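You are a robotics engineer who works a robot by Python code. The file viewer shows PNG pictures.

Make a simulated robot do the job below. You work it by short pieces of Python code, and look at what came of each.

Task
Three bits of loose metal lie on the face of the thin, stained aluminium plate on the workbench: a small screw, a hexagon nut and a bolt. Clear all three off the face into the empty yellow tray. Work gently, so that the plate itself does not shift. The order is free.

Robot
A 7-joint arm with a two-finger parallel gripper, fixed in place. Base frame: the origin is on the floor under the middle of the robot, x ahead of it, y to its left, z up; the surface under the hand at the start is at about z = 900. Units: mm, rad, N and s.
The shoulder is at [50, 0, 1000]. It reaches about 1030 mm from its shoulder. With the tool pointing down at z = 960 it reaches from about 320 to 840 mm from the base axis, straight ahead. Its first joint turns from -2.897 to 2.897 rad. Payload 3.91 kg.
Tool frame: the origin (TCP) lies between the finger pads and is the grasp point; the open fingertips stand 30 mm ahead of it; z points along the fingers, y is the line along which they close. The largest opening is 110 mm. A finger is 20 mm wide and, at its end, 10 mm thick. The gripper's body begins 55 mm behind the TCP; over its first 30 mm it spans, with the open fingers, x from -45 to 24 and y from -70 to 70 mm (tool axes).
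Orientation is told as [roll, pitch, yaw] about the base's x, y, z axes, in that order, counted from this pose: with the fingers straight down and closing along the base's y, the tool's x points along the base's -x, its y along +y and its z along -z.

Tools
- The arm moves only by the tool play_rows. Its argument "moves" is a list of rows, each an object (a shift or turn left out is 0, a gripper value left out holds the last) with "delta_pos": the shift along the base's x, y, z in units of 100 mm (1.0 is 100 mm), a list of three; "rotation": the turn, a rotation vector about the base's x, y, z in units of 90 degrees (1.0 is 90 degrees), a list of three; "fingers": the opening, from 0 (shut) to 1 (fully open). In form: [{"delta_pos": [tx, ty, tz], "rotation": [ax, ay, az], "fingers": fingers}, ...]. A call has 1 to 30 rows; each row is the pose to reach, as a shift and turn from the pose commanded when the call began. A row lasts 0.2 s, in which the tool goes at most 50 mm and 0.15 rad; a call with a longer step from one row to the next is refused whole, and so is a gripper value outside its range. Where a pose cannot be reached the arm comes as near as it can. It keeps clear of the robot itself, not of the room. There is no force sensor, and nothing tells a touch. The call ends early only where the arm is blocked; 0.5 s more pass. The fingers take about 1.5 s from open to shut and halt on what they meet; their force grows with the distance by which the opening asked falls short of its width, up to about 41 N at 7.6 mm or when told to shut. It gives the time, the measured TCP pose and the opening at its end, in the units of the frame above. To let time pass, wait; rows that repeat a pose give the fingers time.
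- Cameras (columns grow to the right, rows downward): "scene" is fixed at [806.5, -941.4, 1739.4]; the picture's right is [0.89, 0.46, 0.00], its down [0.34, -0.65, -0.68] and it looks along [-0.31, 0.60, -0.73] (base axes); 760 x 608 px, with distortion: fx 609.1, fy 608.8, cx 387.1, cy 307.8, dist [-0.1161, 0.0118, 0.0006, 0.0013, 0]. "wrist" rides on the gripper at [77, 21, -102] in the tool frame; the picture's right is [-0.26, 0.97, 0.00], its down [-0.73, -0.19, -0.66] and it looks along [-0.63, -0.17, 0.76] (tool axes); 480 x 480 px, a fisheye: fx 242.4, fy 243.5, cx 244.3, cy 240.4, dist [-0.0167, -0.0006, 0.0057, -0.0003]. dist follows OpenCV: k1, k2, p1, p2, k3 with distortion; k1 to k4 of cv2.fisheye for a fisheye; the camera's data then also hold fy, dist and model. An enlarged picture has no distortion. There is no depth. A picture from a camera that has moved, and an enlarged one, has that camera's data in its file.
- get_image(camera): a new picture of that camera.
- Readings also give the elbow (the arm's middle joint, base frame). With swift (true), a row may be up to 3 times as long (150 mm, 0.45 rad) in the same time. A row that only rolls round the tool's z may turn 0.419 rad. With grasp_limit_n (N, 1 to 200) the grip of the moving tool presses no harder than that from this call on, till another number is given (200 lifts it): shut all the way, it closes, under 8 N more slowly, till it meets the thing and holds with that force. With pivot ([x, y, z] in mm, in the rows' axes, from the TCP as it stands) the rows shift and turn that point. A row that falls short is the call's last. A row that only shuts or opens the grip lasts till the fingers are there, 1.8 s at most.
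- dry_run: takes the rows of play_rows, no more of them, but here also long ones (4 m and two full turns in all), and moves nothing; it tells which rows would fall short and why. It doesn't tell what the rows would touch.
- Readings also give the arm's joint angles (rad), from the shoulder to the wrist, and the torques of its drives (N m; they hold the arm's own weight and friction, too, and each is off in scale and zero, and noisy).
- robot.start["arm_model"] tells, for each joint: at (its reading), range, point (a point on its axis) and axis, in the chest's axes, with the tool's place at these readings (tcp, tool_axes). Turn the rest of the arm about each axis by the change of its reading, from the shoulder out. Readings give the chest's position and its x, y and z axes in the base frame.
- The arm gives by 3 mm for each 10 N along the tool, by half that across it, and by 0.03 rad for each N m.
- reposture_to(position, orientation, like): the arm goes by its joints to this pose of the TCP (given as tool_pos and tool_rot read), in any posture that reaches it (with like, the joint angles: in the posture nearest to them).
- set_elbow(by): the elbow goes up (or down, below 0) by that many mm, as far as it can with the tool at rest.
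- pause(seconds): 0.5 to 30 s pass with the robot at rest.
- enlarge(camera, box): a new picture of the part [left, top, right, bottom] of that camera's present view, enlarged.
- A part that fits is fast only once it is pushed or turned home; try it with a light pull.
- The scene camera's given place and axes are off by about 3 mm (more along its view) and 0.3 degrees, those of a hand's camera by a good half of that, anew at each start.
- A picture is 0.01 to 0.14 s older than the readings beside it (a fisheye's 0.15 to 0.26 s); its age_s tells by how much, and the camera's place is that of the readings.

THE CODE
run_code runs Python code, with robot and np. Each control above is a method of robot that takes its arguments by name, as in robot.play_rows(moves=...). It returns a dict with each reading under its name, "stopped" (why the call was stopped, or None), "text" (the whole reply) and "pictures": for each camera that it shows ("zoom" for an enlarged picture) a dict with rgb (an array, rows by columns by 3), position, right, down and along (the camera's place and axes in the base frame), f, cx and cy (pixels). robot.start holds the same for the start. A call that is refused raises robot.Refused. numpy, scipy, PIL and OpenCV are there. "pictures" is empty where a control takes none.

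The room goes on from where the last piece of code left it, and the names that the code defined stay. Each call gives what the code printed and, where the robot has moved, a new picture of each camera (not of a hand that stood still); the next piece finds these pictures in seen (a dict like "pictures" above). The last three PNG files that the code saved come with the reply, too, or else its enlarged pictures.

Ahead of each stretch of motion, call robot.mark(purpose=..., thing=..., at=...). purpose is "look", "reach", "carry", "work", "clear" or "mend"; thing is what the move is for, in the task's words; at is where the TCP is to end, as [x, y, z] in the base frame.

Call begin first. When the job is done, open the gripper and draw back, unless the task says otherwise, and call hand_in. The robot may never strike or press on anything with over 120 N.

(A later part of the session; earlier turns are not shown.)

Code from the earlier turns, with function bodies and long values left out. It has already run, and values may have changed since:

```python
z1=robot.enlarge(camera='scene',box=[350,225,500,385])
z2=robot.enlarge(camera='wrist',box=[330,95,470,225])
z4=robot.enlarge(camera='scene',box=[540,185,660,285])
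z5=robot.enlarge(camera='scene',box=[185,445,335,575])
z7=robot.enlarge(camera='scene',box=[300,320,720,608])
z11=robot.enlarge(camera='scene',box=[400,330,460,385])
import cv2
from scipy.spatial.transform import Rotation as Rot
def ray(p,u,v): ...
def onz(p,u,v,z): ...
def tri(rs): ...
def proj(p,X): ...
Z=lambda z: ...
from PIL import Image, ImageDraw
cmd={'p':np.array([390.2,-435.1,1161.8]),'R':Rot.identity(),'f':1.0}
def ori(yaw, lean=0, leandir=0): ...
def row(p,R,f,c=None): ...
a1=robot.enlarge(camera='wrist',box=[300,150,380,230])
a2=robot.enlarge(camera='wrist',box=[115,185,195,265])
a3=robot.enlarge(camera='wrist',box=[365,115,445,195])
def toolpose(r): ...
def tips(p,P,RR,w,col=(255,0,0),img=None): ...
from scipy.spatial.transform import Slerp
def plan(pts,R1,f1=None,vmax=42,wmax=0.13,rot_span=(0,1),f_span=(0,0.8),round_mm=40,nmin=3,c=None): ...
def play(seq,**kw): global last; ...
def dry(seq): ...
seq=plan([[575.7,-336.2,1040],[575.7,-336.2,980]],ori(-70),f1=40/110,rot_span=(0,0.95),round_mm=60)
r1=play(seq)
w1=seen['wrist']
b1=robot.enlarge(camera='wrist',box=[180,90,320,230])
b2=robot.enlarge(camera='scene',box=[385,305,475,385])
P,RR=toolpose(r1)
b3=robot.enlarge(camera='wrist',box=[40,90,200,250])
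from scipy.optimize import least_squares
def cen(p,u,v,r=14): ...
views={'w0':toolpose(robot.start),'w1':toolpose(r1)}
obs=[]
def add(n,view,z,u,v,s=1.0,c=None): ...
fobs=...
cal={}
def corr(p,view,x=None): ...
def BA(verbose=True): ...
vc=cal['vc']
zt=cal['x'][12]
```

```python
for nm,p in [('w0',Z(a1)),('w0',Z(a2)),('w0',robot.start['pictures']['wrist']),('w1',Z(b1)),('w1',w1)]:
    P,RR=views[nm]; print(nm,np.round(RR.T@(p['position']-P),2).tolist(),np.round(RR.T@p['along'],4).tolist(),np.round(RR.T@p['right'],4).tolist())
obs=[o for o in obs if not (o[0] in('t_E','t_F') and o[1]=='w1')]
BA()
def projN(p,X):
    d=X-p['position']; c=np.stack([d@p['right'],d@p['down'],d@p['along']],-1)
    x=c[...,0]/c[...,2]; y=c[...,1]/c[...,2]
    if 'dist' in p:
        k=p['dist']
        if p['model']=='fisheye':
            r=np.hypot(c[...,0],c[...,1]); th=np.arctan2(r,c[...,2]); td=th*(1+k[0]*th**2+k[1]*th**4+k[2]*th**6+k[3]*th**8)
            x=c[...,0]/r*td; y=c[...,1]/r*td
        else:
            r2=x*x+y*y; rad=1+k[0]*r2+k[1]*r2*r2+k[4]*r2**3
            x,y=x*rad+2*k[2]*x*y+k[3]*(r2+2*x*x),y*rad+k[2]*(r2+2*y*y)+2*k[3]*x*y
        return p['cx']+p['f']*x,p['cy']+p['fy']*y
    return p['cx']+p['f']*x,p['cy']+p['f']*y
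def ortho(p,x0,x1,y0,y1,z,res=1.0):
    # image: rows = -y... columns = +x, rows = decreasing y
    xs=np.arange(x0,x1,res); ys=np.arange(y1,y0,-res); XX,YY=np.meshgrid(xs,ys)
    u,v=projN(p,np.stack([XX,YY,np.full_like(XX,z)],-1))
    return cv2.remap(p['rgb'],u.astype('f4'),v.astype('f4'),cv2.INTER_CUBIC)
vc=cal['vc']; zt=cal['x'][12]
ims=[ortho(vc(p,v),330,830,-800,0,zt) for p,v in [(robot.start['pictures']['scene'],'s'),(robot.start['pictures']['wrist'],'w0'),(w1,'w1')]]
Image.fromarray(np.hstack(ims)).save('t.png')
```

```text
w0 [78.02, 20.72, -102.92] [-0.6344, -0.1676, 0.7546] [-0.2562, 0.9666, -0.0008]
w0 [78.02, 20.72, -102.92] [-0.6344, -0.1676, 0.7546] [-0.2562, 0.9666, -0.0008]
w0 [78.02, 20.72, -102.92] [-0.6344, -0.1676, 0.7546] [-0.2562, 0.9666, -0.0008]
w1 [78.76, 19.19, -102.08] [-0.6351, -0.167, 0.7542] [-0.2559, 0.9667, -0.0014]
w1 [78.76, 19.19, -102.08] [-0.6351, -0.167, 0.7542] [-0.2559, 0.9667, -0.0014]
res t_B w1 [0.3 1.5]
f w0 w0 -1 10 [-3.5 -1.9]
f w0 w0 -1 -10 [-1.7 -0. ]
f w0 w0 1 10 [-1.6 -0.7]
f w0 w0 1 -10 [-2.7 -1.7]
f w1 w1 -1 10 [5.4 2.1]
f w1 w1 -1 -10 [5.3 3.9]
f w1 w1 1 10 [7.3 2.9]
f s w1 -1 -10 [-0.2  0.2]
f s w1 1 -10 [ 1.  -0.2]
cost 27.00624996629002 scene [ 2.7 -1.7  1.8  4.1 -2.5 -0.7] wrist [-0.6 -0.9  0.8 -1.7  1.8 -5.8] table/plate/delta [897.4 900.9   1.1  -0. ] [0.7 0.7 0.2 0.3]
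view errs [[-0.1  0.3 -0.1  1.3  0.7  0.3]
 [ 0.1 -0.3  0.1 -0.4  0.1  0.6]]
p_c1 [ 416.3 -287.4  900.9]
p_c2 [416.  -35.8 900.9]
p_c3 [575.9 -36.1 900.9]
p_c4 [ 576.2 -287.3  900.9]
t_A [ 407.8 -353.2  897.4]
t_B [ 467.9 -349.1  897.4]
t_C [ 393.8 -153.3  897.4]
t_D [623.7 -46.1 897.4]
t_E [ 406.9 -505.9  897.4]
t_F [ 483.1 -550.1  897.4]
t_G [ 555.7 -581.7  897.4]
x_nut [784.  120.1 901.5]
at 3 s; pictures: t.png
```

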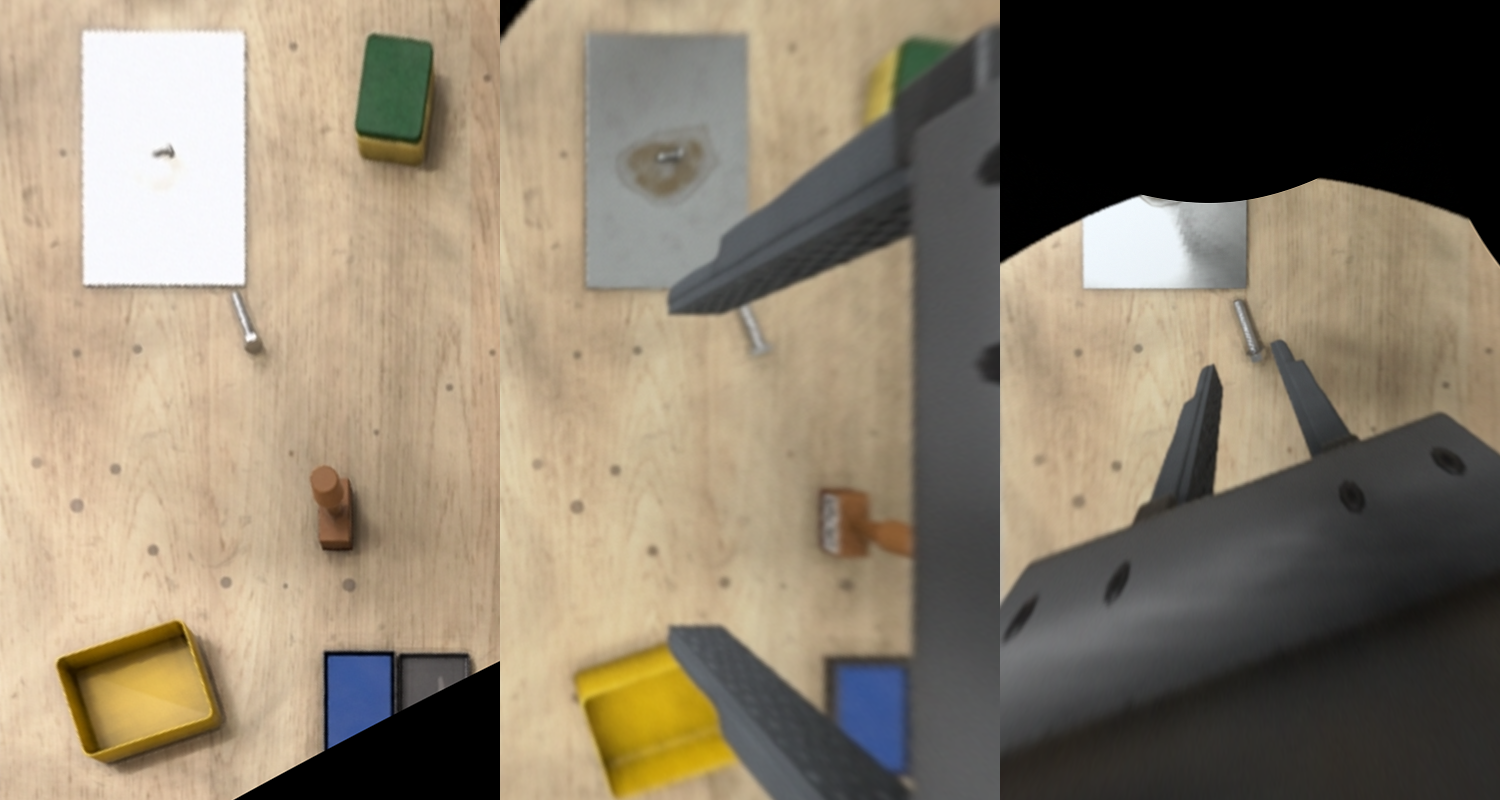

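```python
g=robot.get_image(camera='wrist'); print(g.keys()); print(g['text']); print({k:v for k,v in g['pictures']['wrist'].items() if k!='rgb'})
print({k:v for k,v in w1.items() if k!='rgb'})
print(r1['pictures'].keys(), [(k,v['position']) for k,v in r1['pictures'].items()])
d=robot.dry_run(moves=[row(cmd['p'],cmd['R'],cmd['f'])]); print(d.keys(), d['text'])
print(b1.keys())
```

```text
dict_keys(['stopped', 'text', 'taken', 'pictures'])
taken
{'position': array([ 566.9, -254.2, 1082.2]), 'right': array([ 1. ,  0.1, -0. ]), 'down': array([ 0.1, -0.8,  0.7]), 'along': array([ 0.1, -0.7, -0.8]), 'f': 242.4, 'cx': 244.3, 'cy': 240.4, 'fy': 243.5, 'dist': array([-0., -0.,  0., -0.]), 'model': 'fisheye', 'age_s': 0.248}
{'position': array([ 566.9, -254.2, 1082.2]), 'right': array([ 1. ,  0.1, -0. ]), 'down': array([ 0.1, -0.8,  0.7]), 'along': array([ 0.1, -0.7, -0.8]), 'f': 242.4, 'cx': 244.3, 'cy': 240.4, 'fy': 243.5, 'dist': array([-0., -0.,  0., -0.]), 'model': 'fisheye', 'age_s': 0.248}
dict_keys([]) []
dict_keys(['stopped', 'text', 'every row is in reach', 'pictures']) every row is in reach
dict_keys(['stopped', 'text', '2.81 times; it has an f, cx and cy of its own', 'pictures'])
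at 3 s; pictures: scene, wrist
```

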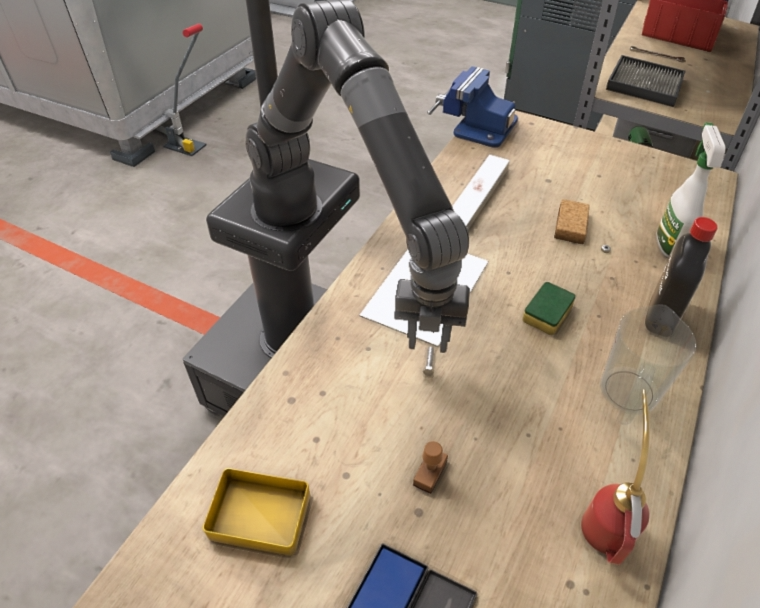

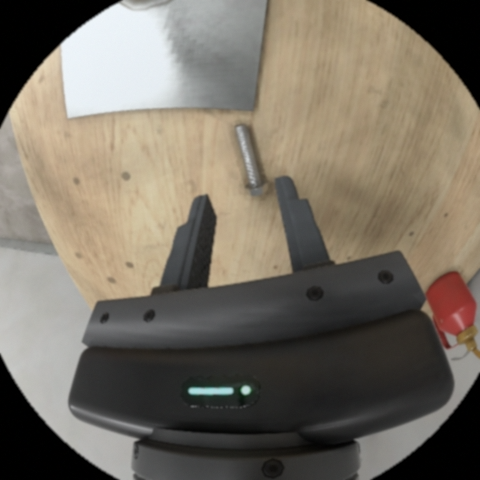

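```python
V={}  # view -> dict(P,R reading; cam position, axes)
def camaxes(p):
    A=np.stack([p['right'],p['down'],p['along']],1); U,_,Vt=np.linalg.svd(A); return U@Vt
def addview(n,r,p):
    P,RR=toolpose(r); V[n]=dict(P=P,R=RR,C=np.array(p['position']),A=camaxes(p))
addview('w0',robot.start,robot.start['pictures']['wrist']); addview('w1',r1,w1)
def camfor(p,view,x,vn):
    q=dict(p)
    if view=='s':
        dR=Rot.from_rotvec(x[3:6]*1e-3).as_matrix(); q['position']=p['position']+x[0:3]
        for k in ('right','down','along'): q[k]=dR@p[k]
        return q
    P,RR=tool_of(view,x,vn)
    A=RR@Rot.from_rotvec(x[9:12]*1e-3).as_matrix()@cal['M']
    q['position']=P+RR@(np.array([77,21,-102.])+x[6:9]); q['right'],q['down'],q['along']=A.T
    return q
NB=19
def tool_of(view,x,vn):
    e=x[NB+6*vn.index(view):][:6]
    return V[view]['P']+e[:3],Rot.from_rotvec(e[3:]*1e-3).as_matrix()@V[view]['R']
pairs=[] # (viewA,picA,uvA,viewB,picB,uvB,'t' or 'p', sigma mm)
def BA2(verbose=True):
    vn=sorted(V); cal['M']=Rot.from_matrix([V[v]['R'].T@V[v]['A'] for v in vn]).mean().as_matrix()
    names=sorted({o[0] for o in obs}); X0=[]
    for n in names:
        o=[o for o in obs if o[0]==n][0]; X0+=list(onz(o[2],o[3],o[4],902))
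    x0=np.r_[np.zeros(12),899,902,1,0,0,0,0,np.zeros(6*len(vn)),X0]
    def local(p,uv):
        A=np.stack([p['right'],p['down'],p['along']],1)
        return np.array([np.linalg.solve(A,ray(p,u,v)[1]) for u,v in uv])
    PL=[(va,pa,local(pa,ua),vb,pb,local(pb,ub),k,s) for va,pa,ua,vb,pb,ub,k,s in pairs]
    def hit(q,L,z):
        d=L@np.stack([q['right'],q['down'],q['along']]); return q['position'][:2]+d[:,:2]*((z-q['position'][2])/d[:,2:3])
    def res(x,show=False):
        X=dict(zip(names,x[NB+6*len(vn):].reshape(-1,3))); r=[]
        for n,view,p,u,v,s in obs:
            e=np.array(projN(camfor(p,view,x,vn),X[n]))-[u,v]; r+=list(e/s)
            if show and np.linalg.norm(e/s)>2: print('res',n,view,e)
        for cam,view,p,s,fx,w,u,v in fobs:
            P,RR=tool_of(view,x,vn)
            e=np.array(projN(camfor(p,cam,x,vn),P+RR@np.array([fx,s*(w/2+x[14]),30+x[15]])))-[u,v]; r+=list(e/2)
            if show: print('f',cam,view,s,fx,e,end='; ')
        for va,pa,La,vb,pb,Lb,k,s in PL:
            z=x[12] if k=='t' else x[13]
            e=hit(camfor(pa,va,x,vn),La,z)-hit(camfor(pb,vb,x,vn),Lb,z); r+=list(e.ravel()/s)
            if show: print('\npair',va,vb,k,len(e),'med abs',np.median(abs(e),0).round(2).tolist(),end='')
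        for n in names:
            if n[0]=='t': r.append((X[n][2]-x[12])/0.05)
            if n[0]=='p': r.append((X[n][2]-x[13])/0.05)
        r+=list(x[0:3]/3)+list(x[3:6]/4)+list((x[6:9]-x[16:19])/1.5)+list(x[16:19]/0.4)+list(x[9:12]/3)+[(x[14]-0.5)/1,x[15]/0.3,(x[13]-x[12]-3)/1]
        for v in vn:
            e=x[NB+6*vn.index(v):][:6]; P,RR=tool_of(v,x,vn)
            r+=list(e[:3]/0.6)+list(e[3:]/1.5)
            r+=list((P+RR@(np.array([77,21,-102.])+x[16:19])-V[v]['C'])/0.6)
            r+=list(Rot.from_matrix(RR@cal['M']@V[v]['A'].T).as_rotvec()*1e3/1.5)
        return np.array(r)
    s=least_squares(res,x0,loss='soft_l1',f_scale=1.5); x=s.x; cal['x']=x
    sd=np.sqrt(np.diag(np.linalg.inv(s.jac.T@s.jac)))
    cal['X']=dict(zip(names,x[NB+6*len(vn):].reshape(-1,3))); cal['vc']=lambda p,view:camfor(p,view,x,vn); cal['tool']=lambda v:tool_of(v,x,vn)
    if verbose:
        res(x,True); print('\ncost',s.cost,'scene',x[:6],'wrist',x[6:12],'table/plate/delta',x[12:19],sd[12:16]); print('view errs',vn,x[NB:NB+6*len(vn)].reshape(-1,6))
        for n in names:
            if n[0]!='t': print(n,cal['X'][n])
def match(va,pa,vb,pb,box,kind='t',res=0.5,half=24,step=30,srch=8,thr=0.75,sig=0.6,blur=1.5,excl=()):
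    z=cal['x'][12 if kind=='t' else 13]; qa,qb=cal['vc'](pa,va),cal['vc'](pb,vb)
    def prep(q):
        o=ortho(q,*box,z,res).astype('f4'); g=np.log(o.sum(2)+5); ok=(o.sum(2)>120)
        if kind=='t': ok&=(o[...,0]>o[...,2]*1.15)&(o[...,2]>0.45*o[...,0])
        return cv2.GaussianBlur(g,(0,0),blur)-cv2.GaussianBlur(g,(0,0),blur*5),ok
    A,oa=prep(qa);B,ob=prep(qb); ua=[];ub=[]; m=half+srch
    for i in range(m,A.shape[0]-m,step):
        for j in range(m,A.shape[1]-m,step):
            if not(oa[i-m:i+m+1,j-m:j+m+1].all() and ob[i-m:i+m+1,j-m:j+m+1].all()): continue
            X=np.array([box[0]+j*res,box[3]-i*res,z])
            if any(e[0]<X[0]<e[1] and e[2]<X[1]<e[3] for e in excl): continue
            c=cv2.matchTemplate(B[i-m:i+m+1,j-m:j+m+1],A[i-half:i+half+1,j-half:j+half+1],cv2.TM_CCOEFF_NORMED)
            k,l=np.unravel_index(c.argmax(),c.shape)
            if c[k,l]<thr or min(k,l)<1 or max(k,l)>2*srch-1: continue
            hy=2*c[k,l]-c[k-1,l]-c[k+1,l]; hx=2*c[k,l]-c[k,l-1]-c[k,l+1]
            if min(hx,hy)<0.012: continue
            dy=k-srch+(c[k+1,l]-c[k-1,l])/2/hy; dx=l-srch+(c[k,l+1]-c[k,l-1])/2/hx
            ua.append(projN(qa,X)); ub.append(projN(qb,X+[dx*res,-dy*res,0]))
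    print(va,vb,len(ua),'matches')
    if ua: pairs.append((va,pa,np.array(ua),vb,pb,np.array(ub),kind,sig))
BA2(False)
sc0=robot.start['pictures']['scene']; wr0=robot.start['pictures']['wrist']
c1=robot.enlarge(camera='wrist',box=[250,20,450,220])
ex=[(540,620,-380,-270)]
for pa in (Z(z1),Z(z7)):
    for vb,pb in (('w1',Z(b3)),('w1',Z(c1)),('w1',Z(b1)),('w0',wr0),('w0',Z(z2))):
        match('s',pa,vb,pb,(350,800,-650,0),excl=ex,blur=2 if vb=='w1' else 2.5)
match('w0',wr0,'w1',Z(b3),(350,800,-650,0),excl=ex,blur=2.5)
BA2()
```

```text
s w1 46 matches
s w1 29 matches
s w1 0 matches
s w0 33 matches
s w0 23 matches
s w1 81 matches
s w1 80 matches
s w1 0 matches
s w0 112 matches
s w0 6 matches
w0 w1 50 matches
res p_c1 s [-0.6 -2. ]
f w0 w0 -1 10 [-0.5 -2.1]; f w0 w0 -1 -10 [ 0.8 -1.2]; f w0 w0 1 10 [0.2 1.7]; f w0 w0 1 -10 [-1.7 -0.5]; f w1 w1 -1 10 [-0.3 -0.3]; f w1 w1 -1 -10 [-0.2  1. ]; f w1 w1 1 10 [1.1 0.9]; f s w1 -1 -10 [-2. -2.]; f s w1 1 -10 [ 0.2 -2. ]; 
pair s w1 t 46 med abs [0.29, 0.17]
pair s w1 t 29 med abs [0.21, 0.15]
pair s w0 t 33 med abs [0.42, 0.25]
pair s w0 t 23 med abs [0.17, 0.41]
pair s w1 t 81 med abs [0.14, 0.14]
pair s w1 t 80 med abs [0.11, 0.15]
pair s w0 t 112 med abs [0.12, 0.19]
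pair s w0 t 6 med abs [0.79, 0.5]
pair w0 w1 t 50 med abs [0.1, 0.09]
cost 140.004954014901 scene [-1.  -2.7  4.8  3.6 -8.2  0.1] wrist [ 1.9 -1.3 -0.   0.4 -4.5 -7.4] table/plate/delta [897.5 901.3   1.3   0.    0.8  -0.7  -0.1] [0.7 0.8 0.2 0.3]
view errs ['w0', 'w1'] [[-0.3  1.2 -0.4 -0.8  1.  -0.5]
 [-0.4 -0.7  0.6 -1.5 -1.8  2.5]]
p_c1 [ 416.5 -288.5  901.3]
p_c2 [416.3 -37.5 901.3]
p_c3 [576.  -36.8 901.3]
p_c4 [ 576.9 -288.1  901.3]
x_nut [784.2 120.2 902.6]
at 3 s; pictures: 035_zoom.png
```

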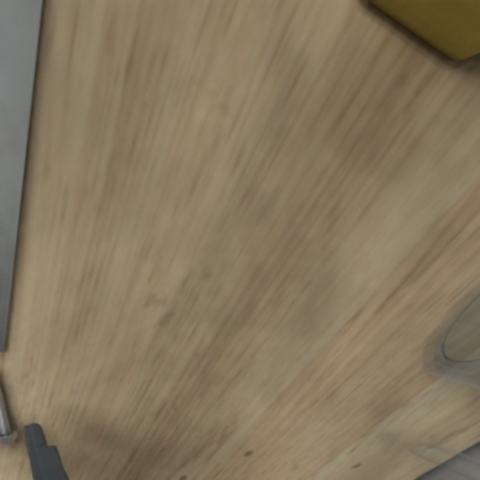

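```python
vc=cal['vc']; zt=cal['x'][12]
H=tri([ray(vc(Z(z11),'s'),366,415),ray(vc(Z(b1),'w1'),255,372)]); print('head top',H)
for zz in (zt+5,): print('tip',onz(vc(Z(z11),'s'),391,203,zz),onz(vc(Z(b1),'w1'),211,166,zz))
print('neck',onz(vc(Z(z11),'s'),371,400,zt+12.5),onz(vc(Z(b1),'w1'),250,347,zt+7.5))
print(cal['tool']('w1')[0])
for a in [(236,108),(607,163),(524,467),(123,396)]: print('tray',onz(vc(Z(z5),'s'),*a,928))
print('tray h',[ (h,onz(vc(Z(z5),'s'),510,463,zt+h)) for h in (25,30,35)],onz(vc(Z(z5),'s'),507,499,zt))
o=[ortho(vc(p,v),540,620,-380,-280,zt+7,0.125) for p,v in [(Z(z11),'s'),(Z(b1),'w1')]]
im=Image.fromarray(np.hstack(o)); d=ImageDraw.Draw(im)
G=np.array([577.6,-327.3]); u=np.array([np.cos(np.radians(-70.7)),np.sin(np.radians(-70.7))]); n=np.array([-u[1],u[0]])
for off in (0,640):
    f=lambda q:((q[0]-540)*8+off,(-280-q[1])*8)
    d.line([f(G-35*u),f(G+30*u)],fill='red')
    for s in(-10,10): d.line([f(G+s*u-20*n),f(G+s*u+20*n)],fill='blue')
im.save('t.png')
```

```text
head top (array([ 586.1, -350.1,  914.5]), [0.05566211354819773, 0.055662113548026956])
tip [ 568.5 -300.8  902.5] [ 569.3 -301.5  902.5]
neck [ 584.3 -343.9  910. ] [ 584.7 -347.6  905. ]
[ 574.9 -335.5  980.7]
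tray [ 402.  -670.6  928. ]
tray [ 522.6 -629.8  928. ]
tray [ 553.8 -725.9  928. ]
tray [ 431.6 -765.1  928. ]
tray h [(25, array([ 547.6, -725.4,  922.5])), (30, array([ 549.2, -726.7,  927.5])), (35, array([ 550.8, -728. ,  932.5]))] [ 545.2 -728.5  897.5]
at 3 s; pictures: t.png
```

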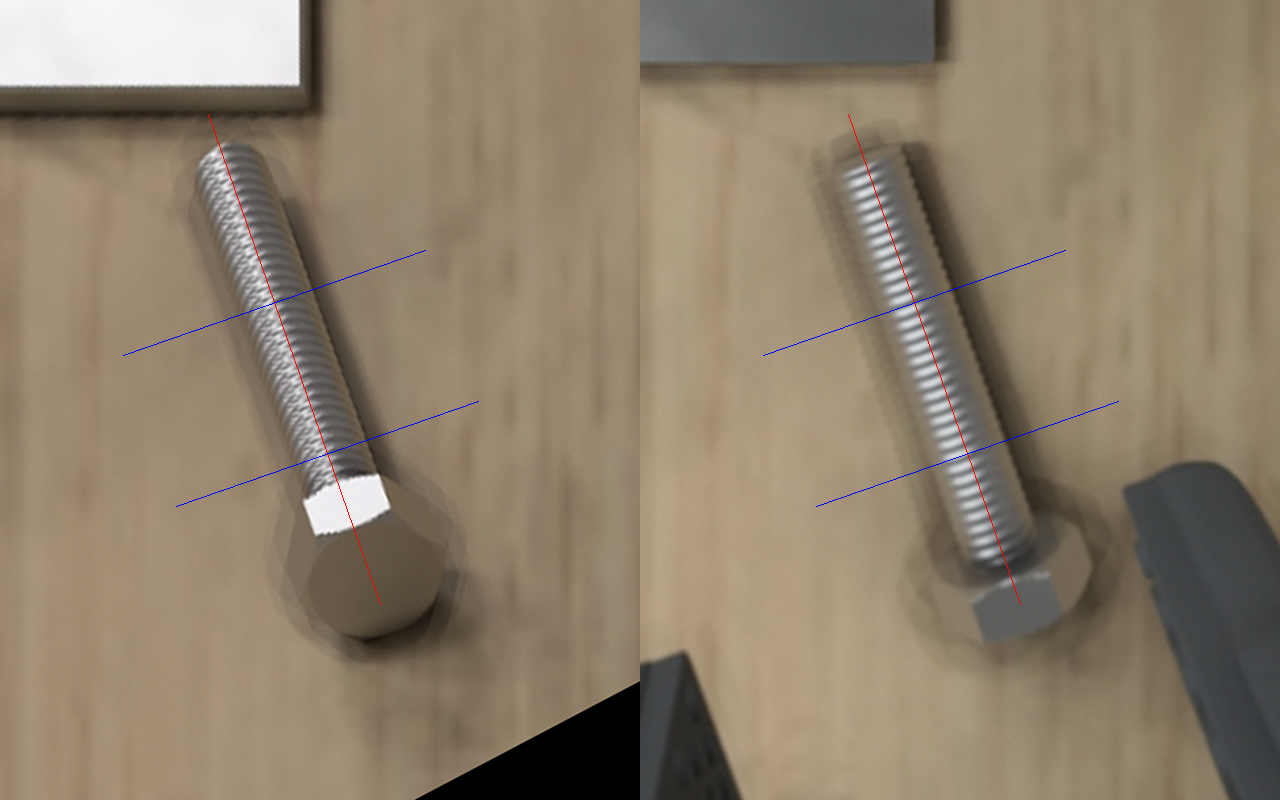

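```python
robot.mark(purpose='reach',thing='bolt',at=[578.8,-328.5,930.5])
seq=plan([[578.8,-328.5,955],[578.8,-328.5,930.5]],ori(-70.5),f1=32/110,vmax=16,round_mm=20)
r2=play(seq)
```

```text
5 rows; stopped: None | cmd [ 578.8 -328.5  930.5] [0.0, 0.0, -1.23] 
 t: 5.2
tool_pos: [577.1, -327.3, 931.2]
tool_rot: [-0.003, 0.003, -1.234]
width: 31.9
joint angles: [0.447, 0.599, -0.155, 1.569, 0.103, 0.986, 0.6]
joint torques: [-1.07, -25.55, -3.57, -9.45, -0.07, 0.17, -0.08]
elbow: [288.3, -121.0, 1324.7]
joints allow a turn about the tool's z of: [2.967, -4.363]
chest position: [-0.3, 0.5, 999.8]
chest axes: [[1.0, 0.0, -0.0001], [0.0, 1.0, 0.0], [0.0001, 0.0, 1.0]]
at 5 s; pictures: scene, wrist
```

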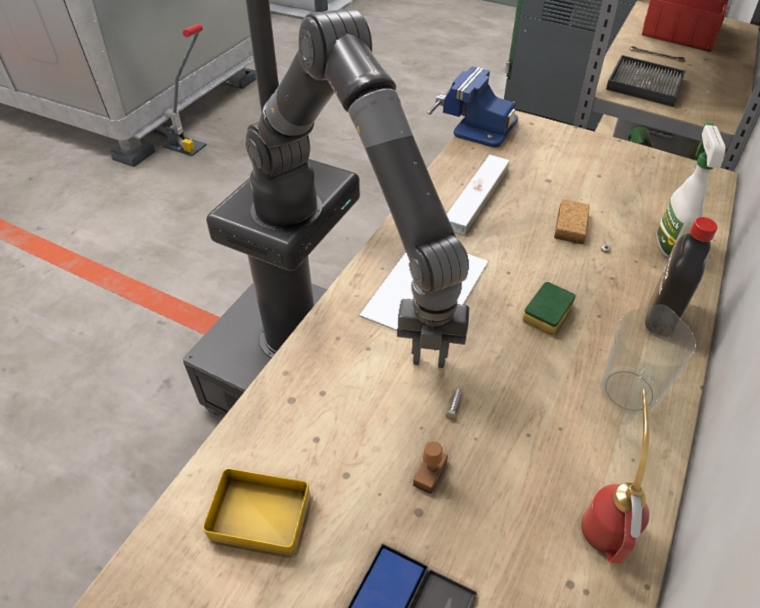

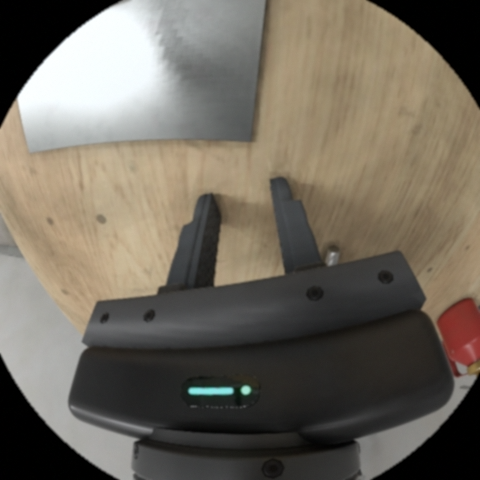

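```python
w2=seen['wrist']; s2=seen['scene']
d1=robot.enlarge(camera='scene',box=[395,335,495,435])
d2=robot.enlarge(camera='wrist',box=[180,120,360,300])
d3=robot.enlarge(camera='scene',box=[425,375,485,435])
```

```text
at 5 s; pictures: 038_zoom.png, 039_zoom.png, 040_zoom.png
```

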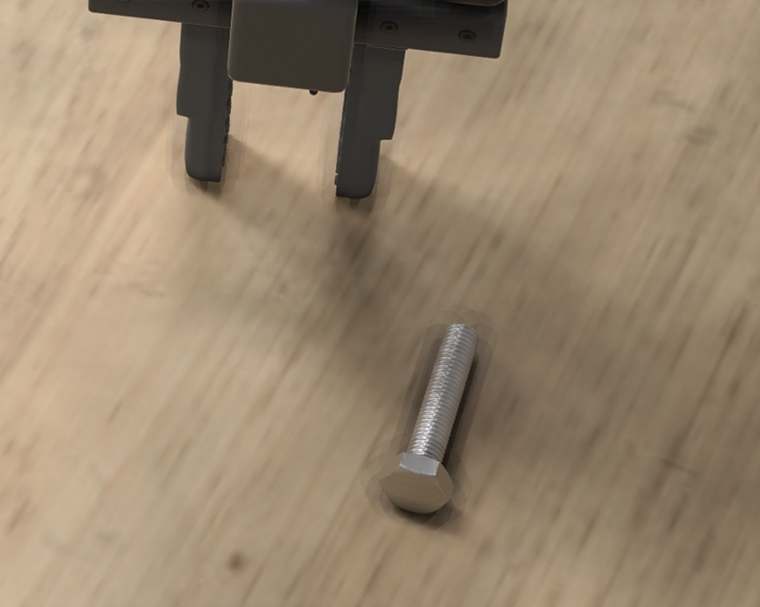

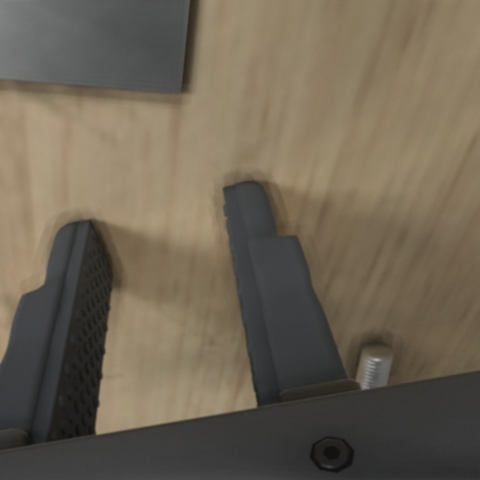

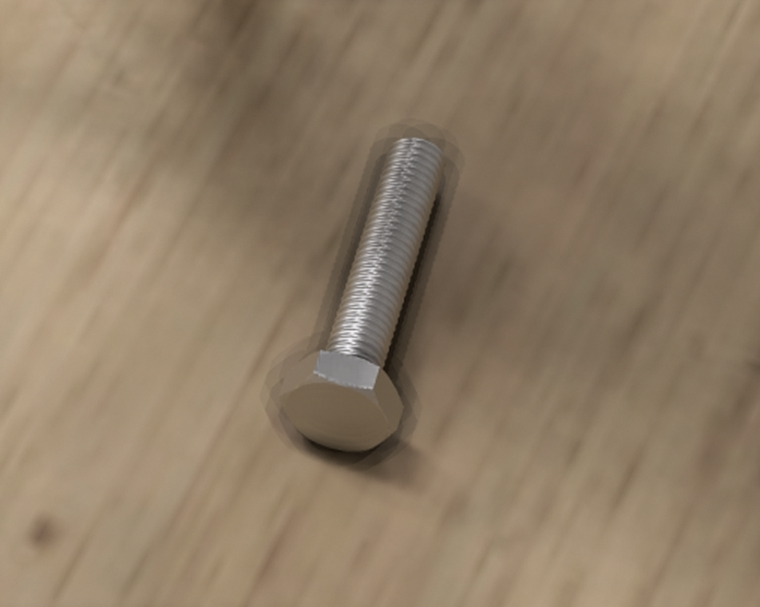

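```python
addview('w2',r2,w2)
d4=robot.enlarge(camera='wrist',box=[20,110,200,290]); d5=robot.enlarge(camera='wrist',box=[260,30,460,230])
add('p_c4','w2',d2,181,92)
fobs+= [('w2','w2',Z(d2),-1,10,31.9,91,219),('w2','w2',Z(d2),-1,-10,31.9,114,279),('w2','w2',Z(d2),1,10,31.9,222,187),('s','w2',Z(d1),-1,-10,31.9,221,182),('s','w2',Z(d1),1,-10,31.9,335,197)]
BA2(False)
ex=[(540,680,-450,-270)]
for pa in (Z(z1),Z(z7)):
    for pb in (Z(d4),Z(d5)): match('s',pa,'w2',pb,(350,800,-650,0),excl=ex,blur=2)
match('w1',Z(b3),'w2',Z(d4),(350,800,-650,0),excl=ex,blur=2)
match('w1',Z(c1),'w2',Z(d5),(350,800,-650,0),excl=ex,blur=2)
BA2()
vc=cal['vc']; zt=cal['x'][12]
print('tool',cal['tool']('w2')[0])
print('head top',onz(vc(Z(d3),'s'),348,370,zt+16.3),'tip',onz(vc(Z(d3),'s'),415,160,zt+5),onz(vc(Z(d2),'w2'),377,356,zt+5))
print('old head top',onz(vc(Z(z11),'s'),366,415,zt+16.3),tri([ray(vc(Z(z11),'s'),366,415),ray(vc(Z(b1),'w1'),255,372)]))
g=robot.get_image(camera='scene')
d6=robot.enlarge(camera='scene',box=[425,375,485,435])
print('diff',np.abs(Z(d6)['rgb'].astype(float)-Z(d3)['rgb']).mean())
print('stamp',onz(vc(sc0,'s'),423,489,zt),onz(vc(sc0,'s'),433,449,zt+60))
Image.fromarray(ortho(vc(Z(d3),'s'),600,700,-450,-350,zt+7,0.125)).save('t.png')
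```

```text
s w2 44 matches
s w2 21 matches
s w2 68 matches
s w2 42 matches
w1 w2 72 matches
w1 w2 39 matches
res p_c1 s [-0.6 -2. ]
f w0 w0 -1 10 [-1.8 -1.9]; f w0 w0 -1 -10 [ 0.  -0.5]; f w0 w0 1 10 [1.  0.8]; f w0 w0 1 -10 [-0.9 -0.6]; f w1 w1 -1 10 [-0.2 -0.5]; f w1 w1 -1 -10 [0.  1.1]; f w1 w1 1 10 [0.6 0.7]; f s w1 -1 -10 [-1.  -3.6]; f s w1 1 -10 [-0.1 -3.8]; f w2 w2 -1 10 [ 3.4 -1.1]; f w2 w2 -1 -10 [ 2.9 -2.8]; f w2 w2 1 10 [-3.5  1.8]; f s w2 -1 -10 [-2.9  2. ]; f s w2 1 -10 [0.7 1.3]; 
pair s w1 t 46 med abs [0.29, 0.18]
pair s w1 t 29 med abs [0.23, 0.17]
pair s w0 t 33 med abs [0.43, 0.24]
pair s w0 t 23 med abs [0.19, 0.46]
pair s w1 t 81 med abs [0.15, 0.14]
pair s w1 t 80 med abs [0.1, 0.14]
pair s w0 t 112 med abs [0.12, 0.19]
pair s w0 t 6 med abs [0.8, 0.49]
pair w0 w1 t 50 med abs [0.1, 0.11]
pair s w2 t 44 med abs [0.3, 0.17]
pair s w2 t 21 med abs [0.23, 0.12]
pair s w2 t 68 med abs [0.14, 0.14]
pair s w2 t 42 med abs [0.16, 0.12]
pair w1 w2 t 72 med abs [0.04, 0.07]
pair w1 w2 t 39 med abs [0.03, 0.12]
cost 192.39735975141758 scene [-1.8 -0.5  4.6  2.8 -8.7  0.1] wrist [ 1.4 -1.3  0.7 -0.  -4.7 -6.9] table/plate/delta [898.9 902.6   1.1  -0.    0.7  -0.4  -0.1] [0.8 0.9 0.2 0.3]
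view errs ['w0', 'w1', 'w2'] [[ 0.   1.4  0.3 -0.8  0.4 -0. ]
 [-0.2 -0.6  2.2 -1.3 -1.7  3.2]
 [-0.2 -0.4 -1.7  0.3  0.1 -0.9]]
p_c1 [ 417.1 -288.7  902.6]
p_c2 [417.1 -38.7 902.6]
p_c3 [576.3 -37.9 902.6]
p_c4 [ 577.1 -288.3  902.6]
x_nut [783.9 118.5 903.9]
tool [ 576.9 -327.7  929.5]
head top [ 656.2 -412.9  915.2] tip [ 647.7 -362.4  903.9] [ 648.4 -363.9  903.9]
old head top [ 586.  -349.7  915.2] (array([ 586.2, -350.2,  915.8]), [0.05479972729388229, 0.05479972729375571])
diff 0.7998085204774704
stamp [ 669.6 -548.3  898.9] [ 665.2 -512.5  958.9]
at 5 s; pictures: t.png
```

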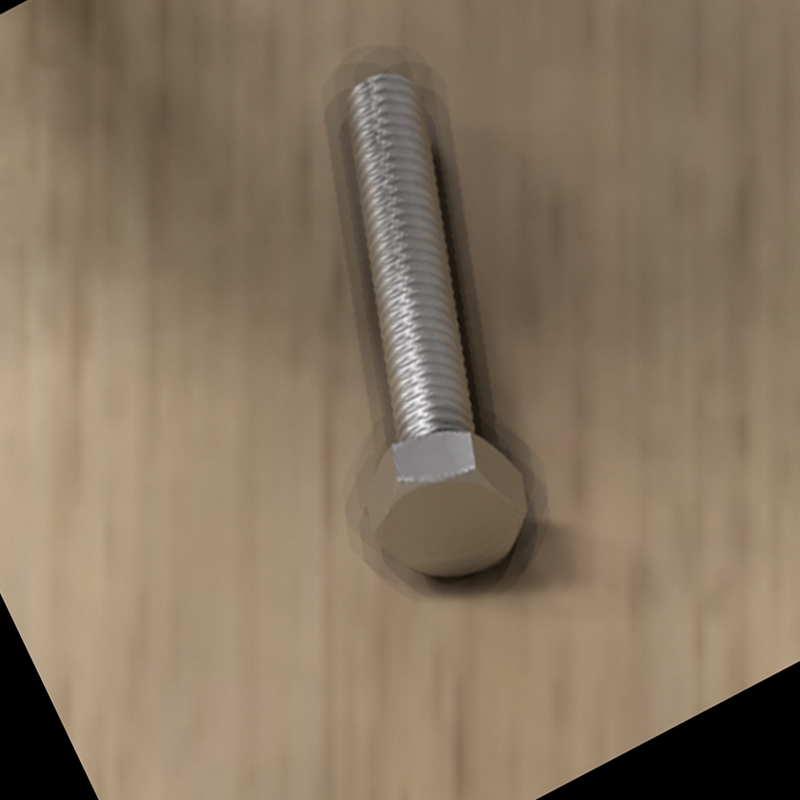

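```python
for v in V:
    print(v,V[v]['P'],V[v]['C'],np.round(V[v]['R'].T@(V[v]['C']-V[v]['P']),2).tolist())
g=robot.get_image(camera='wrist'); print(g['pictures']['wrist']['position'],Z(d2)['position'],Z(d4)['position'],Z(d5)['position'],w2['position'])
for z in (b1,b3,c1,d2,d4,d5): print({k:Z(z)[k] for k in('f','cx','cy','position')},np.round(Z(z)['along'],4).tolist())
def fk(q):
    am=robot.start['arm_model']; p=np.array(am['tcp'],float); R=np.array(am['tool_axes']).T
    for i in reversed(range(7)):
        r=Rot.from_rotvec(np.array(am['axis'][i])*(q[i]-am['at'][i])).as_matrix(); o=np.array(am['point'][i]); p=o+r@(p-o); R=r@R
    return p+[0,0,1000]
for r in (robot.start,r1,r2): print(fk(r['joint angles']),r['tool_pos'])
e1=robot.enlarge(camera='scene',box=[405,340,455,380])
e2=robot.enlarge(camera='wrist',box=[190,160,300,240])
P,RR=cal['tool']('w2')
tips(vc(Z(e1),'s'),P,RR,31.9+2.2).save('t.png')
tips(vc(Z(e2),'w2'),P,RR,31.9+2.2).resize((960,960),Image.BICUBIC).save('t2.png')
```

```text
w0 [ 390.1 -435.2 1161.5] [ 312.2 -414.4 1264.5] [78.02, 20.72, -102.92]
w1 [ 575.3 -334.8  980.1] [ 566.9 -254.2 1082.2] [78.76, 19.19, -102.08]
w2 [ 577.1 -327.3  931.2] [ 571.8 -247.8 1034.7] [77.1, 20.96, -103.33]
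[ 571.8 -247.8 1034.7] [ 571.8 -247.8 1034.7] [ 571.8 -247.8 1034.7] [ 571.8 -247.8 1034.7] [ 571.8 -247.8 1034.7]
{'f': 680.8, 'cx': 219.1, 'cy': 509.0, 'position': array([ 566.9, -254.2, 1082.2])} [0.0564, -0.6541, -0.7543]
{'f': 385.2, 'cx': 551.1, 'cy': 431.5, 'position': array([ 566.9, -254.2, 1082.2])} [0.0564, -0.6541, -0.7543]
{'f': 226.4, 'cx': -5.6, 'cy': 485.2, 'position': array([ 566.9, -254.2, 1082.2])} [0.0564, -0.6541, -0.7543]
{'f': 548.5, 'cx': 163.7, 'cy': 328.6, 'position': array([ 571.8, -247.8, 1034.7])} [0.0481, -0.6537, -0.7552]
{'f': 333.2, 'cx': 542.0, 'cy': 345.6, 'position': array([ 571.8, -247.8, 1034.7])} [0.0481, -0.6537, -0.7552]
{'f': 228.4, 'cx': -10.0, 'cy': 489.6, 'position': array([ 571.8, -247.8, 1034.7])} [0.0481, -0.6537, -0.7552]
[ 390.7 -434.5 1162.6] [390.1, -435.2, 1161.5]
[ 575.5 -335.3  980.7] [575.3, -334.8, 980.1]
[ 577.3 -328.1  930.6] [577.1, -327.3, 931.2]
at 5 s; pictures: t.png, t2.png
```

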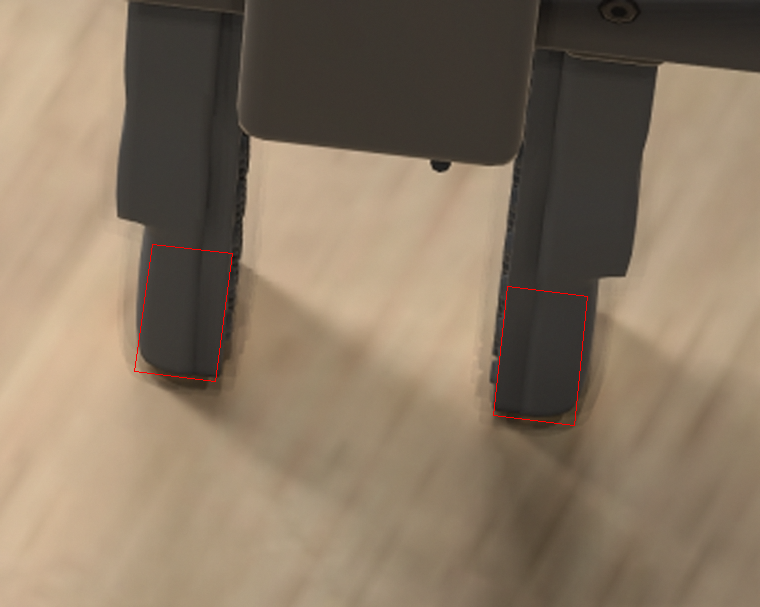

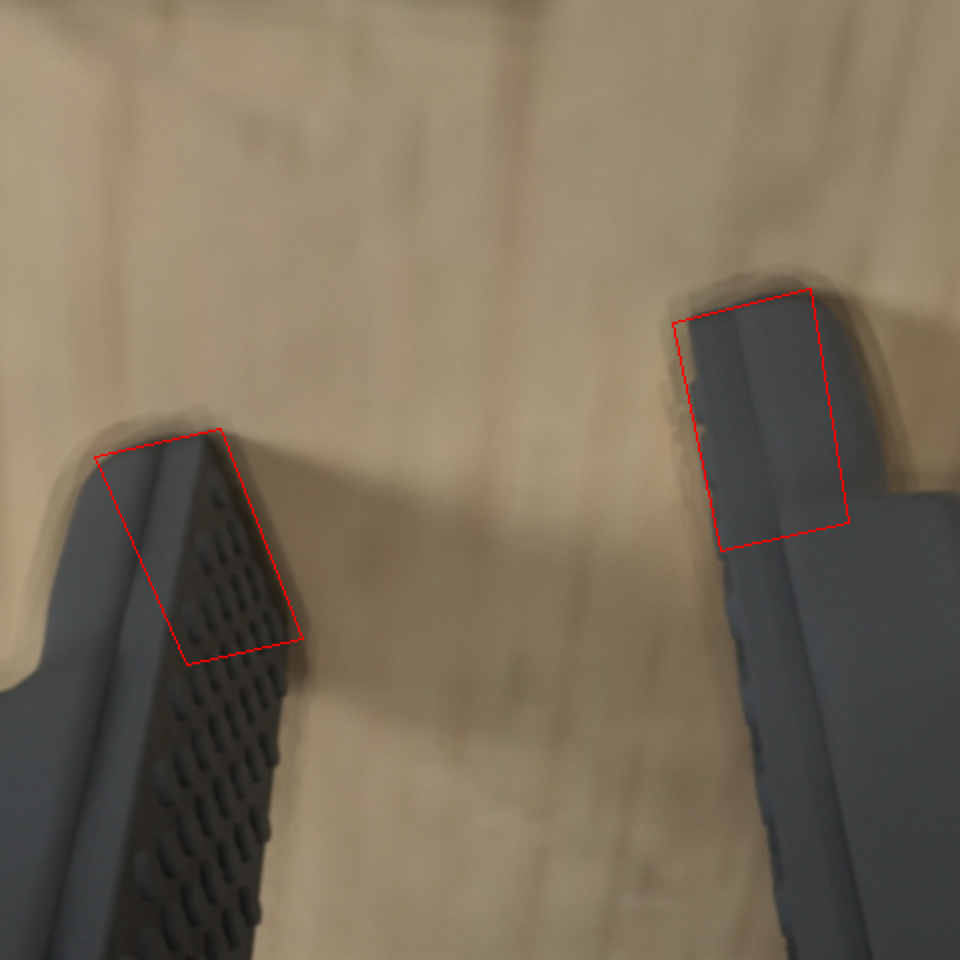

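```python
T=[653.7,-391.7,931.2]
robot.mark(purpose='mend',thing='bolt',at=T)
seq=plan([[580,-329.5,975],[653.7,-391.7,975],T],ori(-81.5),f1=36/110,vmax=26,round_mm=[35,24],rot_span=(0.1,0.75))
for q in seq: print(q[0],q[1].as_euler('xyz',degrees=True),round(q[2],2))
r3=play(seq)
```

```text
[ 578.9 -328.6  935.3] [  0.    0.  -70.5] 0.3
[ 579.9 -329.4  949.6] [  0.    0.  -71.5] 0.3
[ 589.1 -337.2  969.1] [  0.    0.  -73.9] 0.31
[ 608.1 -353.2  975. ] [  0.    0.  -76.4] 0.31
[ 627.8 -369.9  975. ] [  0.    0.  -78.9] 0.32
[ 647.1 -386.1  971.2] [  0.   0. -81.] 0.32
[ 653.7 -391.7  950.4] [  0.    0.  -81.5] 0.33
[ 653.7 -391.7  936. ] [  0.    0.  -81.5] 0.33
[ 653.7 -391.7  931.2] [  0.    0.  -81.5] 0.33
9 rows; stopped: None | cmd [ 653.7 -391.7  931.2] [0.0, 0.0, -1.422] 
 t: 7.3
tool_pos: [654.1, -392.2, 931.7]
tool_rot: [0.0, -0.003, -1.424]
width: 36.4
joint angles: [0.471, 0.833, -0.194, 1.147, 0.154, 1.176, 0.763]
joint torques: [-1.72, -30.77, -4.54, -9.05, 0.03, 0.1, -0.15]
elbow: [347.5, -161.2, 1254.7]
joints allow a turn about the tool's z of: [2.618, -4.189]
chest position: [-0.3, 0.5, 999.8]
chest axes: [[1.0, 0.0, -0.0001], [0.0, 1.0, 0.0], [0.0001, 0.0, 1.0]]
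at 7 s; pictures: scene, wrist
```

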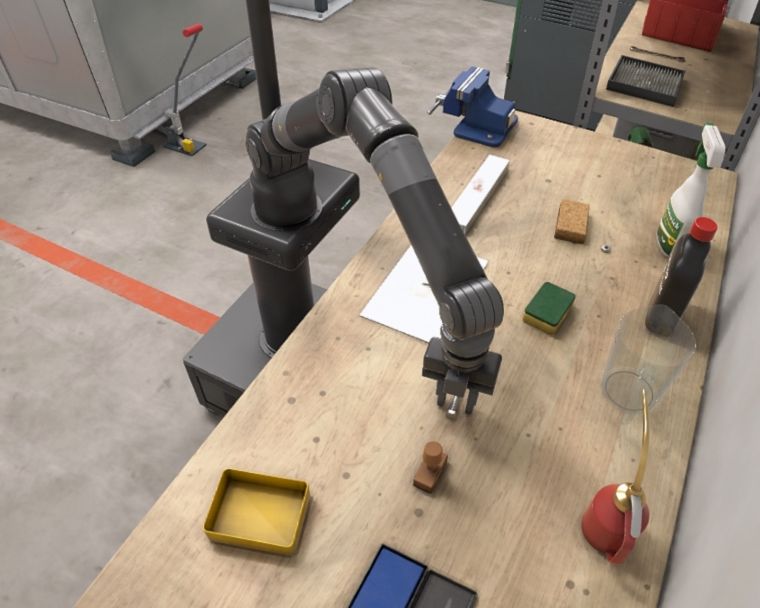

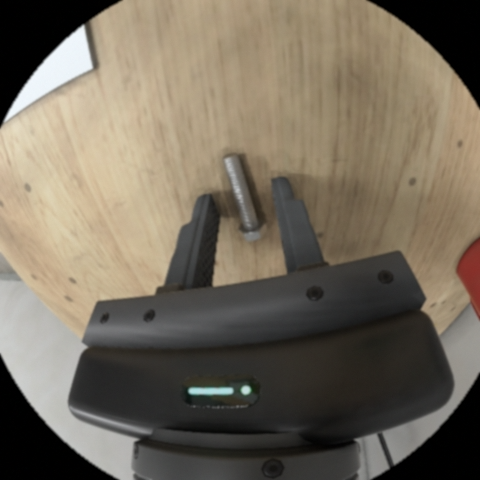

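```python
w3=seen['wrist']
f1=robot.enlarge(camera='scene',box=[430,383,490,431])
f2=robot.enlarge(camera='wrist',box=[185,140,310,260])
r4=play([(cmd['p'],cmd['R'],0.0)],grasp_limit_n=25)
f3=robot.enlarge(camera='wrist',box=[185,140,310,260])
```

```text
1 rows; stopped: None | cmd [ 653.7 -391.7  931.2] [0.0, 0.0, -1.422] 
 t: 9.3
tool_pos: [654.4, -392.4, 931.6]
tool_rot: [0.0, -0.003, -1.424]
width: 8.5
joint angles: [0.471, 0.833, -0.194, 1.143, 0.154, 1.178, 0.763]
joint torques: [-1.5, -30.07, -4.61, -10.14, -0.02, 0.18, -0.08]
elbow: [349.3, -159.4, 1255.5]
joints allow a turn about the tool's z of: [2.618, -4.189]
chest position: [-0.3, 0.5, 999.8]
chest axes: [[1.0, 0.0, -0.0001], [0.0, 1.0, 0.0], [0.0001, 0.0, 1.0]]
at 9 s; pictures: scene, wrist, 050_zoom.png, 051_zoom.png, 053_zoom.png
```

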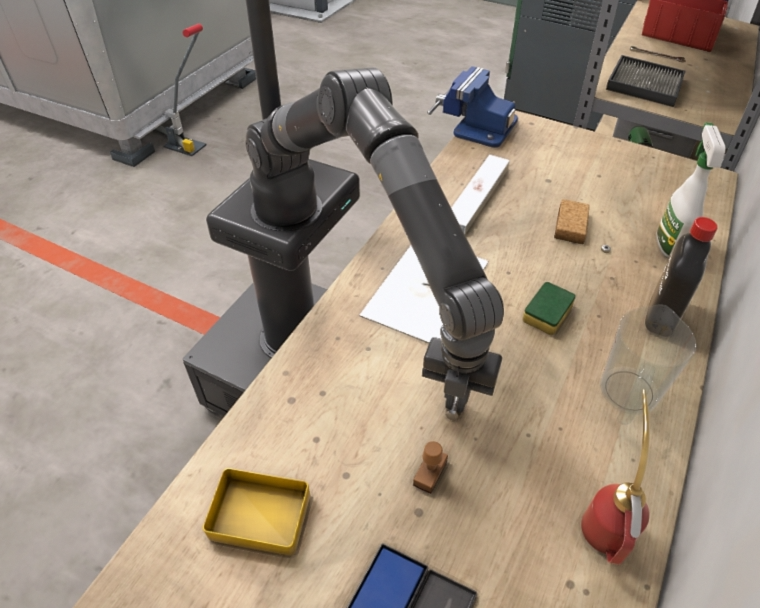

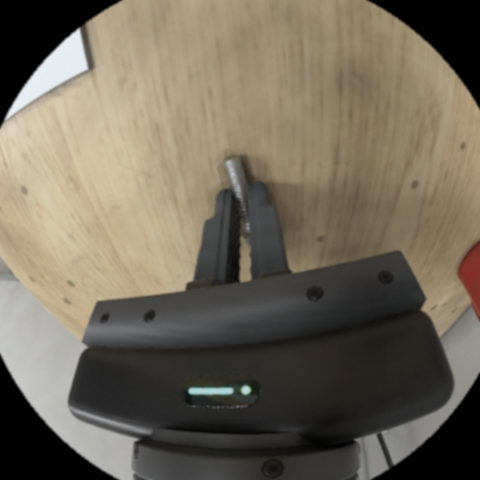

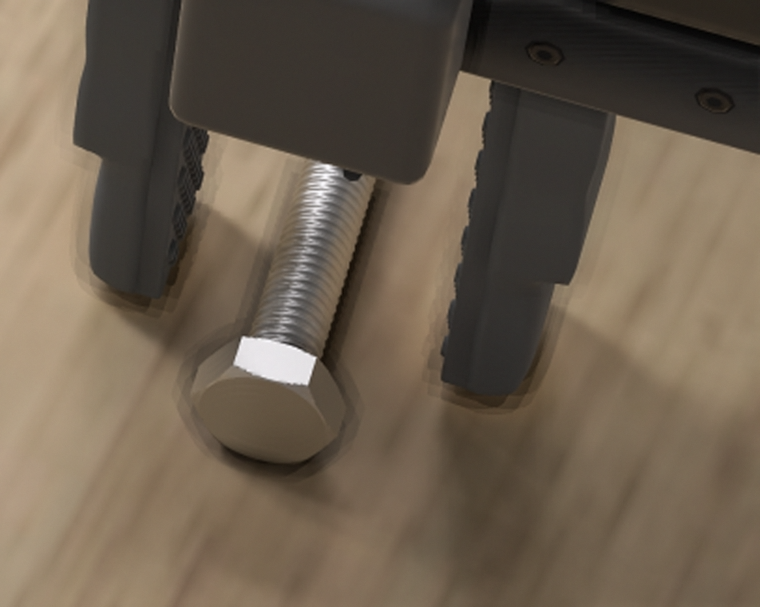

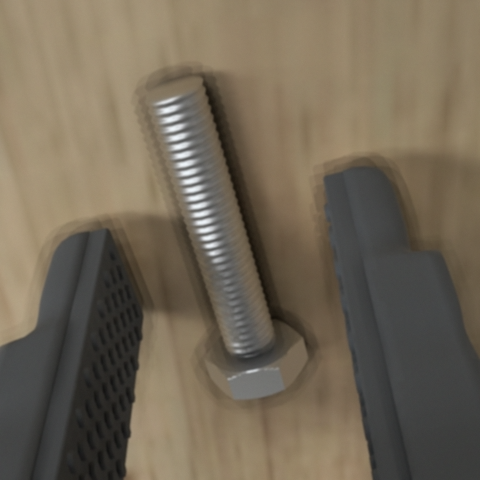

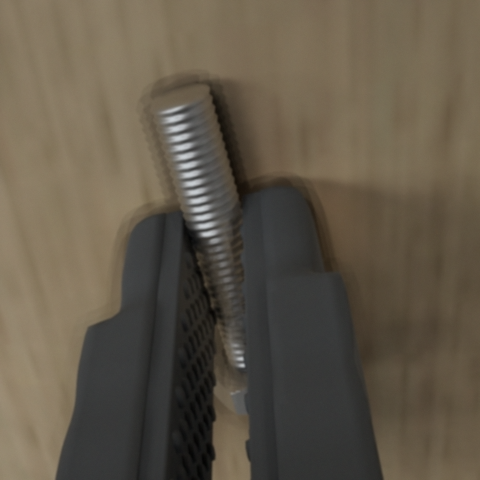

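```python
TC=np.array([477.5,-698.0]); ta=np.radians(18.3); TL=np.array([np.cos(ta),np.sin(ta)]); TS=np.array([-np.sin(ta),np.cos(ta)])
def traypose(l,s,ztip,R):
    tip=np.r_[TC+l*TL+s*TS,ztip]; return tip-R.apply([0,0,-30])
Rb=ori(-72,6,-62); T=traypose(-25,2,908.5,Rb); print(T)
seq=plan([[653,-393,1000],[T[0]+1,T[1]+2,995],T+[0,0,12]],Rb,vmax=42,round_mm=[50,40],rot_span=(0.15,0.8))
seq+=[(T+[0,0,4],Rb,0.0),(T,Rb,0.0)]
for q in seq: print(q[0],q[1].as_euler('xyz',degrees=True),round(q[2],2))
dry(seq)
```

```text
[ 451.7 -701.2  938.3]
[ 653.7 -391.8  935.4] [  0.    0.  -81.5] 0.0
[ 653.5 -392.   947.8] [  0.    0.  -81.5] 0.0
[ 652.2 -394.2  968.4] [  0.   -0.1 -81.4] 0.0
[ 643.3 -407.8  991.7] [  0.1  -0.4 -80.9] 0.0
[ 623.7 -437.8  999.3] [  0.2  -1.  -79.9] 0.0
[ 601.8 -471.2  998.7] [  0.4  -1.7 -78.7] 0.0
[ 580.  -504.6  998.2] [  0.6  -2.5 -77.5] 0.0
[ 558.1 -538.   997.6] [  0.7  -3.2 -76.3] 0.0
[ 536.3 -571.4  997.1] [  0.8  -4.  -75.1] 0.0
[ 514.5 -604.7  996.5] [  0.9  -4.8 -73.9] 0.0
[ 492.6 -638.1  996. ] [  1.   -5.4 -72.8] 0.0
[ 472.2 -669.3  995.4] [  1.   -5.8 -72.2] 0.0
[ 457.8 -691.5  984.9] [  1.   -5.9 -72.1] 0.0
[ 452.6 -699.6  966.8] [  1.   -5.9 -72.1] 0.0
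[ 451.8 -701.   954.5] [  1.   -5.9 -72.1] 0.0
[ 451.7 -701.2  950.3] [  1.   -5.9 -72.1] 0.0
[ 451.7 -701.2  942.3] [  1.   -5.9 -72.1] 0.0
[ 451.7 -701.2  938.3] [  1.   -5.9 -72.1] 0.0
18 every row is in reach
at 9 s; pictures: scene, wrist
```

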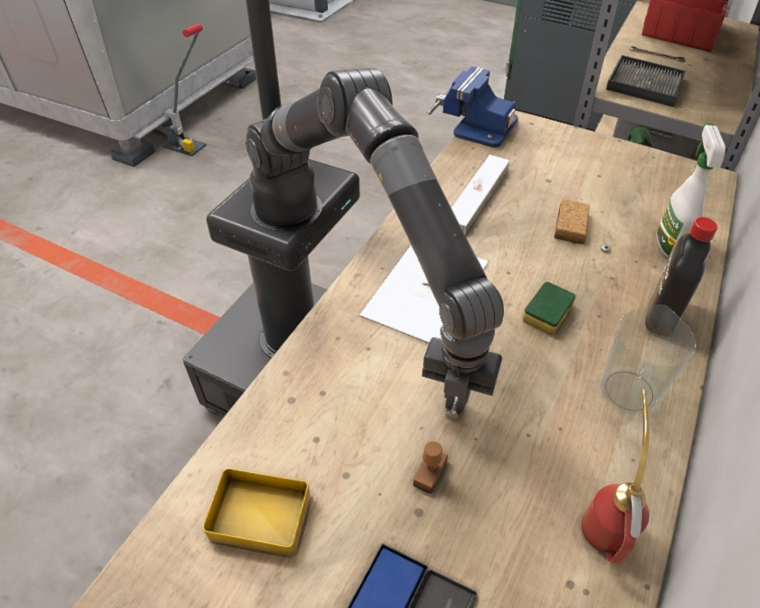

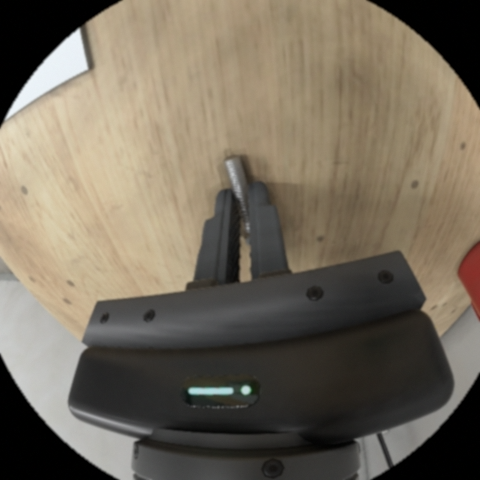

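```python
robot.mark(purpose='carry',thing='bolt',at=[float(v) for v in T])
seq=plan([[653,-393,1000],[T[0],T[1],1000],[T[0],T[1],975]],Rb,vmax=42,round_mm=[50,50],rot_span=(0.15,0.85))
r5=play(seq)
g1=robot.enlarge(camera='scene',box=[185,445,335,575])
```

```text
15 rows; stopped: None | cmd [ 451.7 -701.2  975. ] [0.018, -0.103, -1.258] 
 t: 12.8
tool_pos: [449.3, -699.9, 974.4]
tool_rot: [0.017, -0.104, -1.256]
width: 8.5
joint angles: [0.997, 1.049, -0.185, 0.618, 0.164, 1.377, 0.154]
joint torques: [-2.01, -33.24, -4.0, -11.25, -0.15, -0.06, -0.05]
elbow: [252.3, -325.0, 1175.2]
joints allow a turn about the tool's z of: [2.967, -3.316]
chest position: [-0.3, 0.4, 999.8]
chest axes: [[1.0, 0.0, -0.0001], [0.0, 1.0, 0.0001], [0.0001, -0.0001, 1.0]]
at 13 s; pictures: scene, wrist, 058_zoom.png
```

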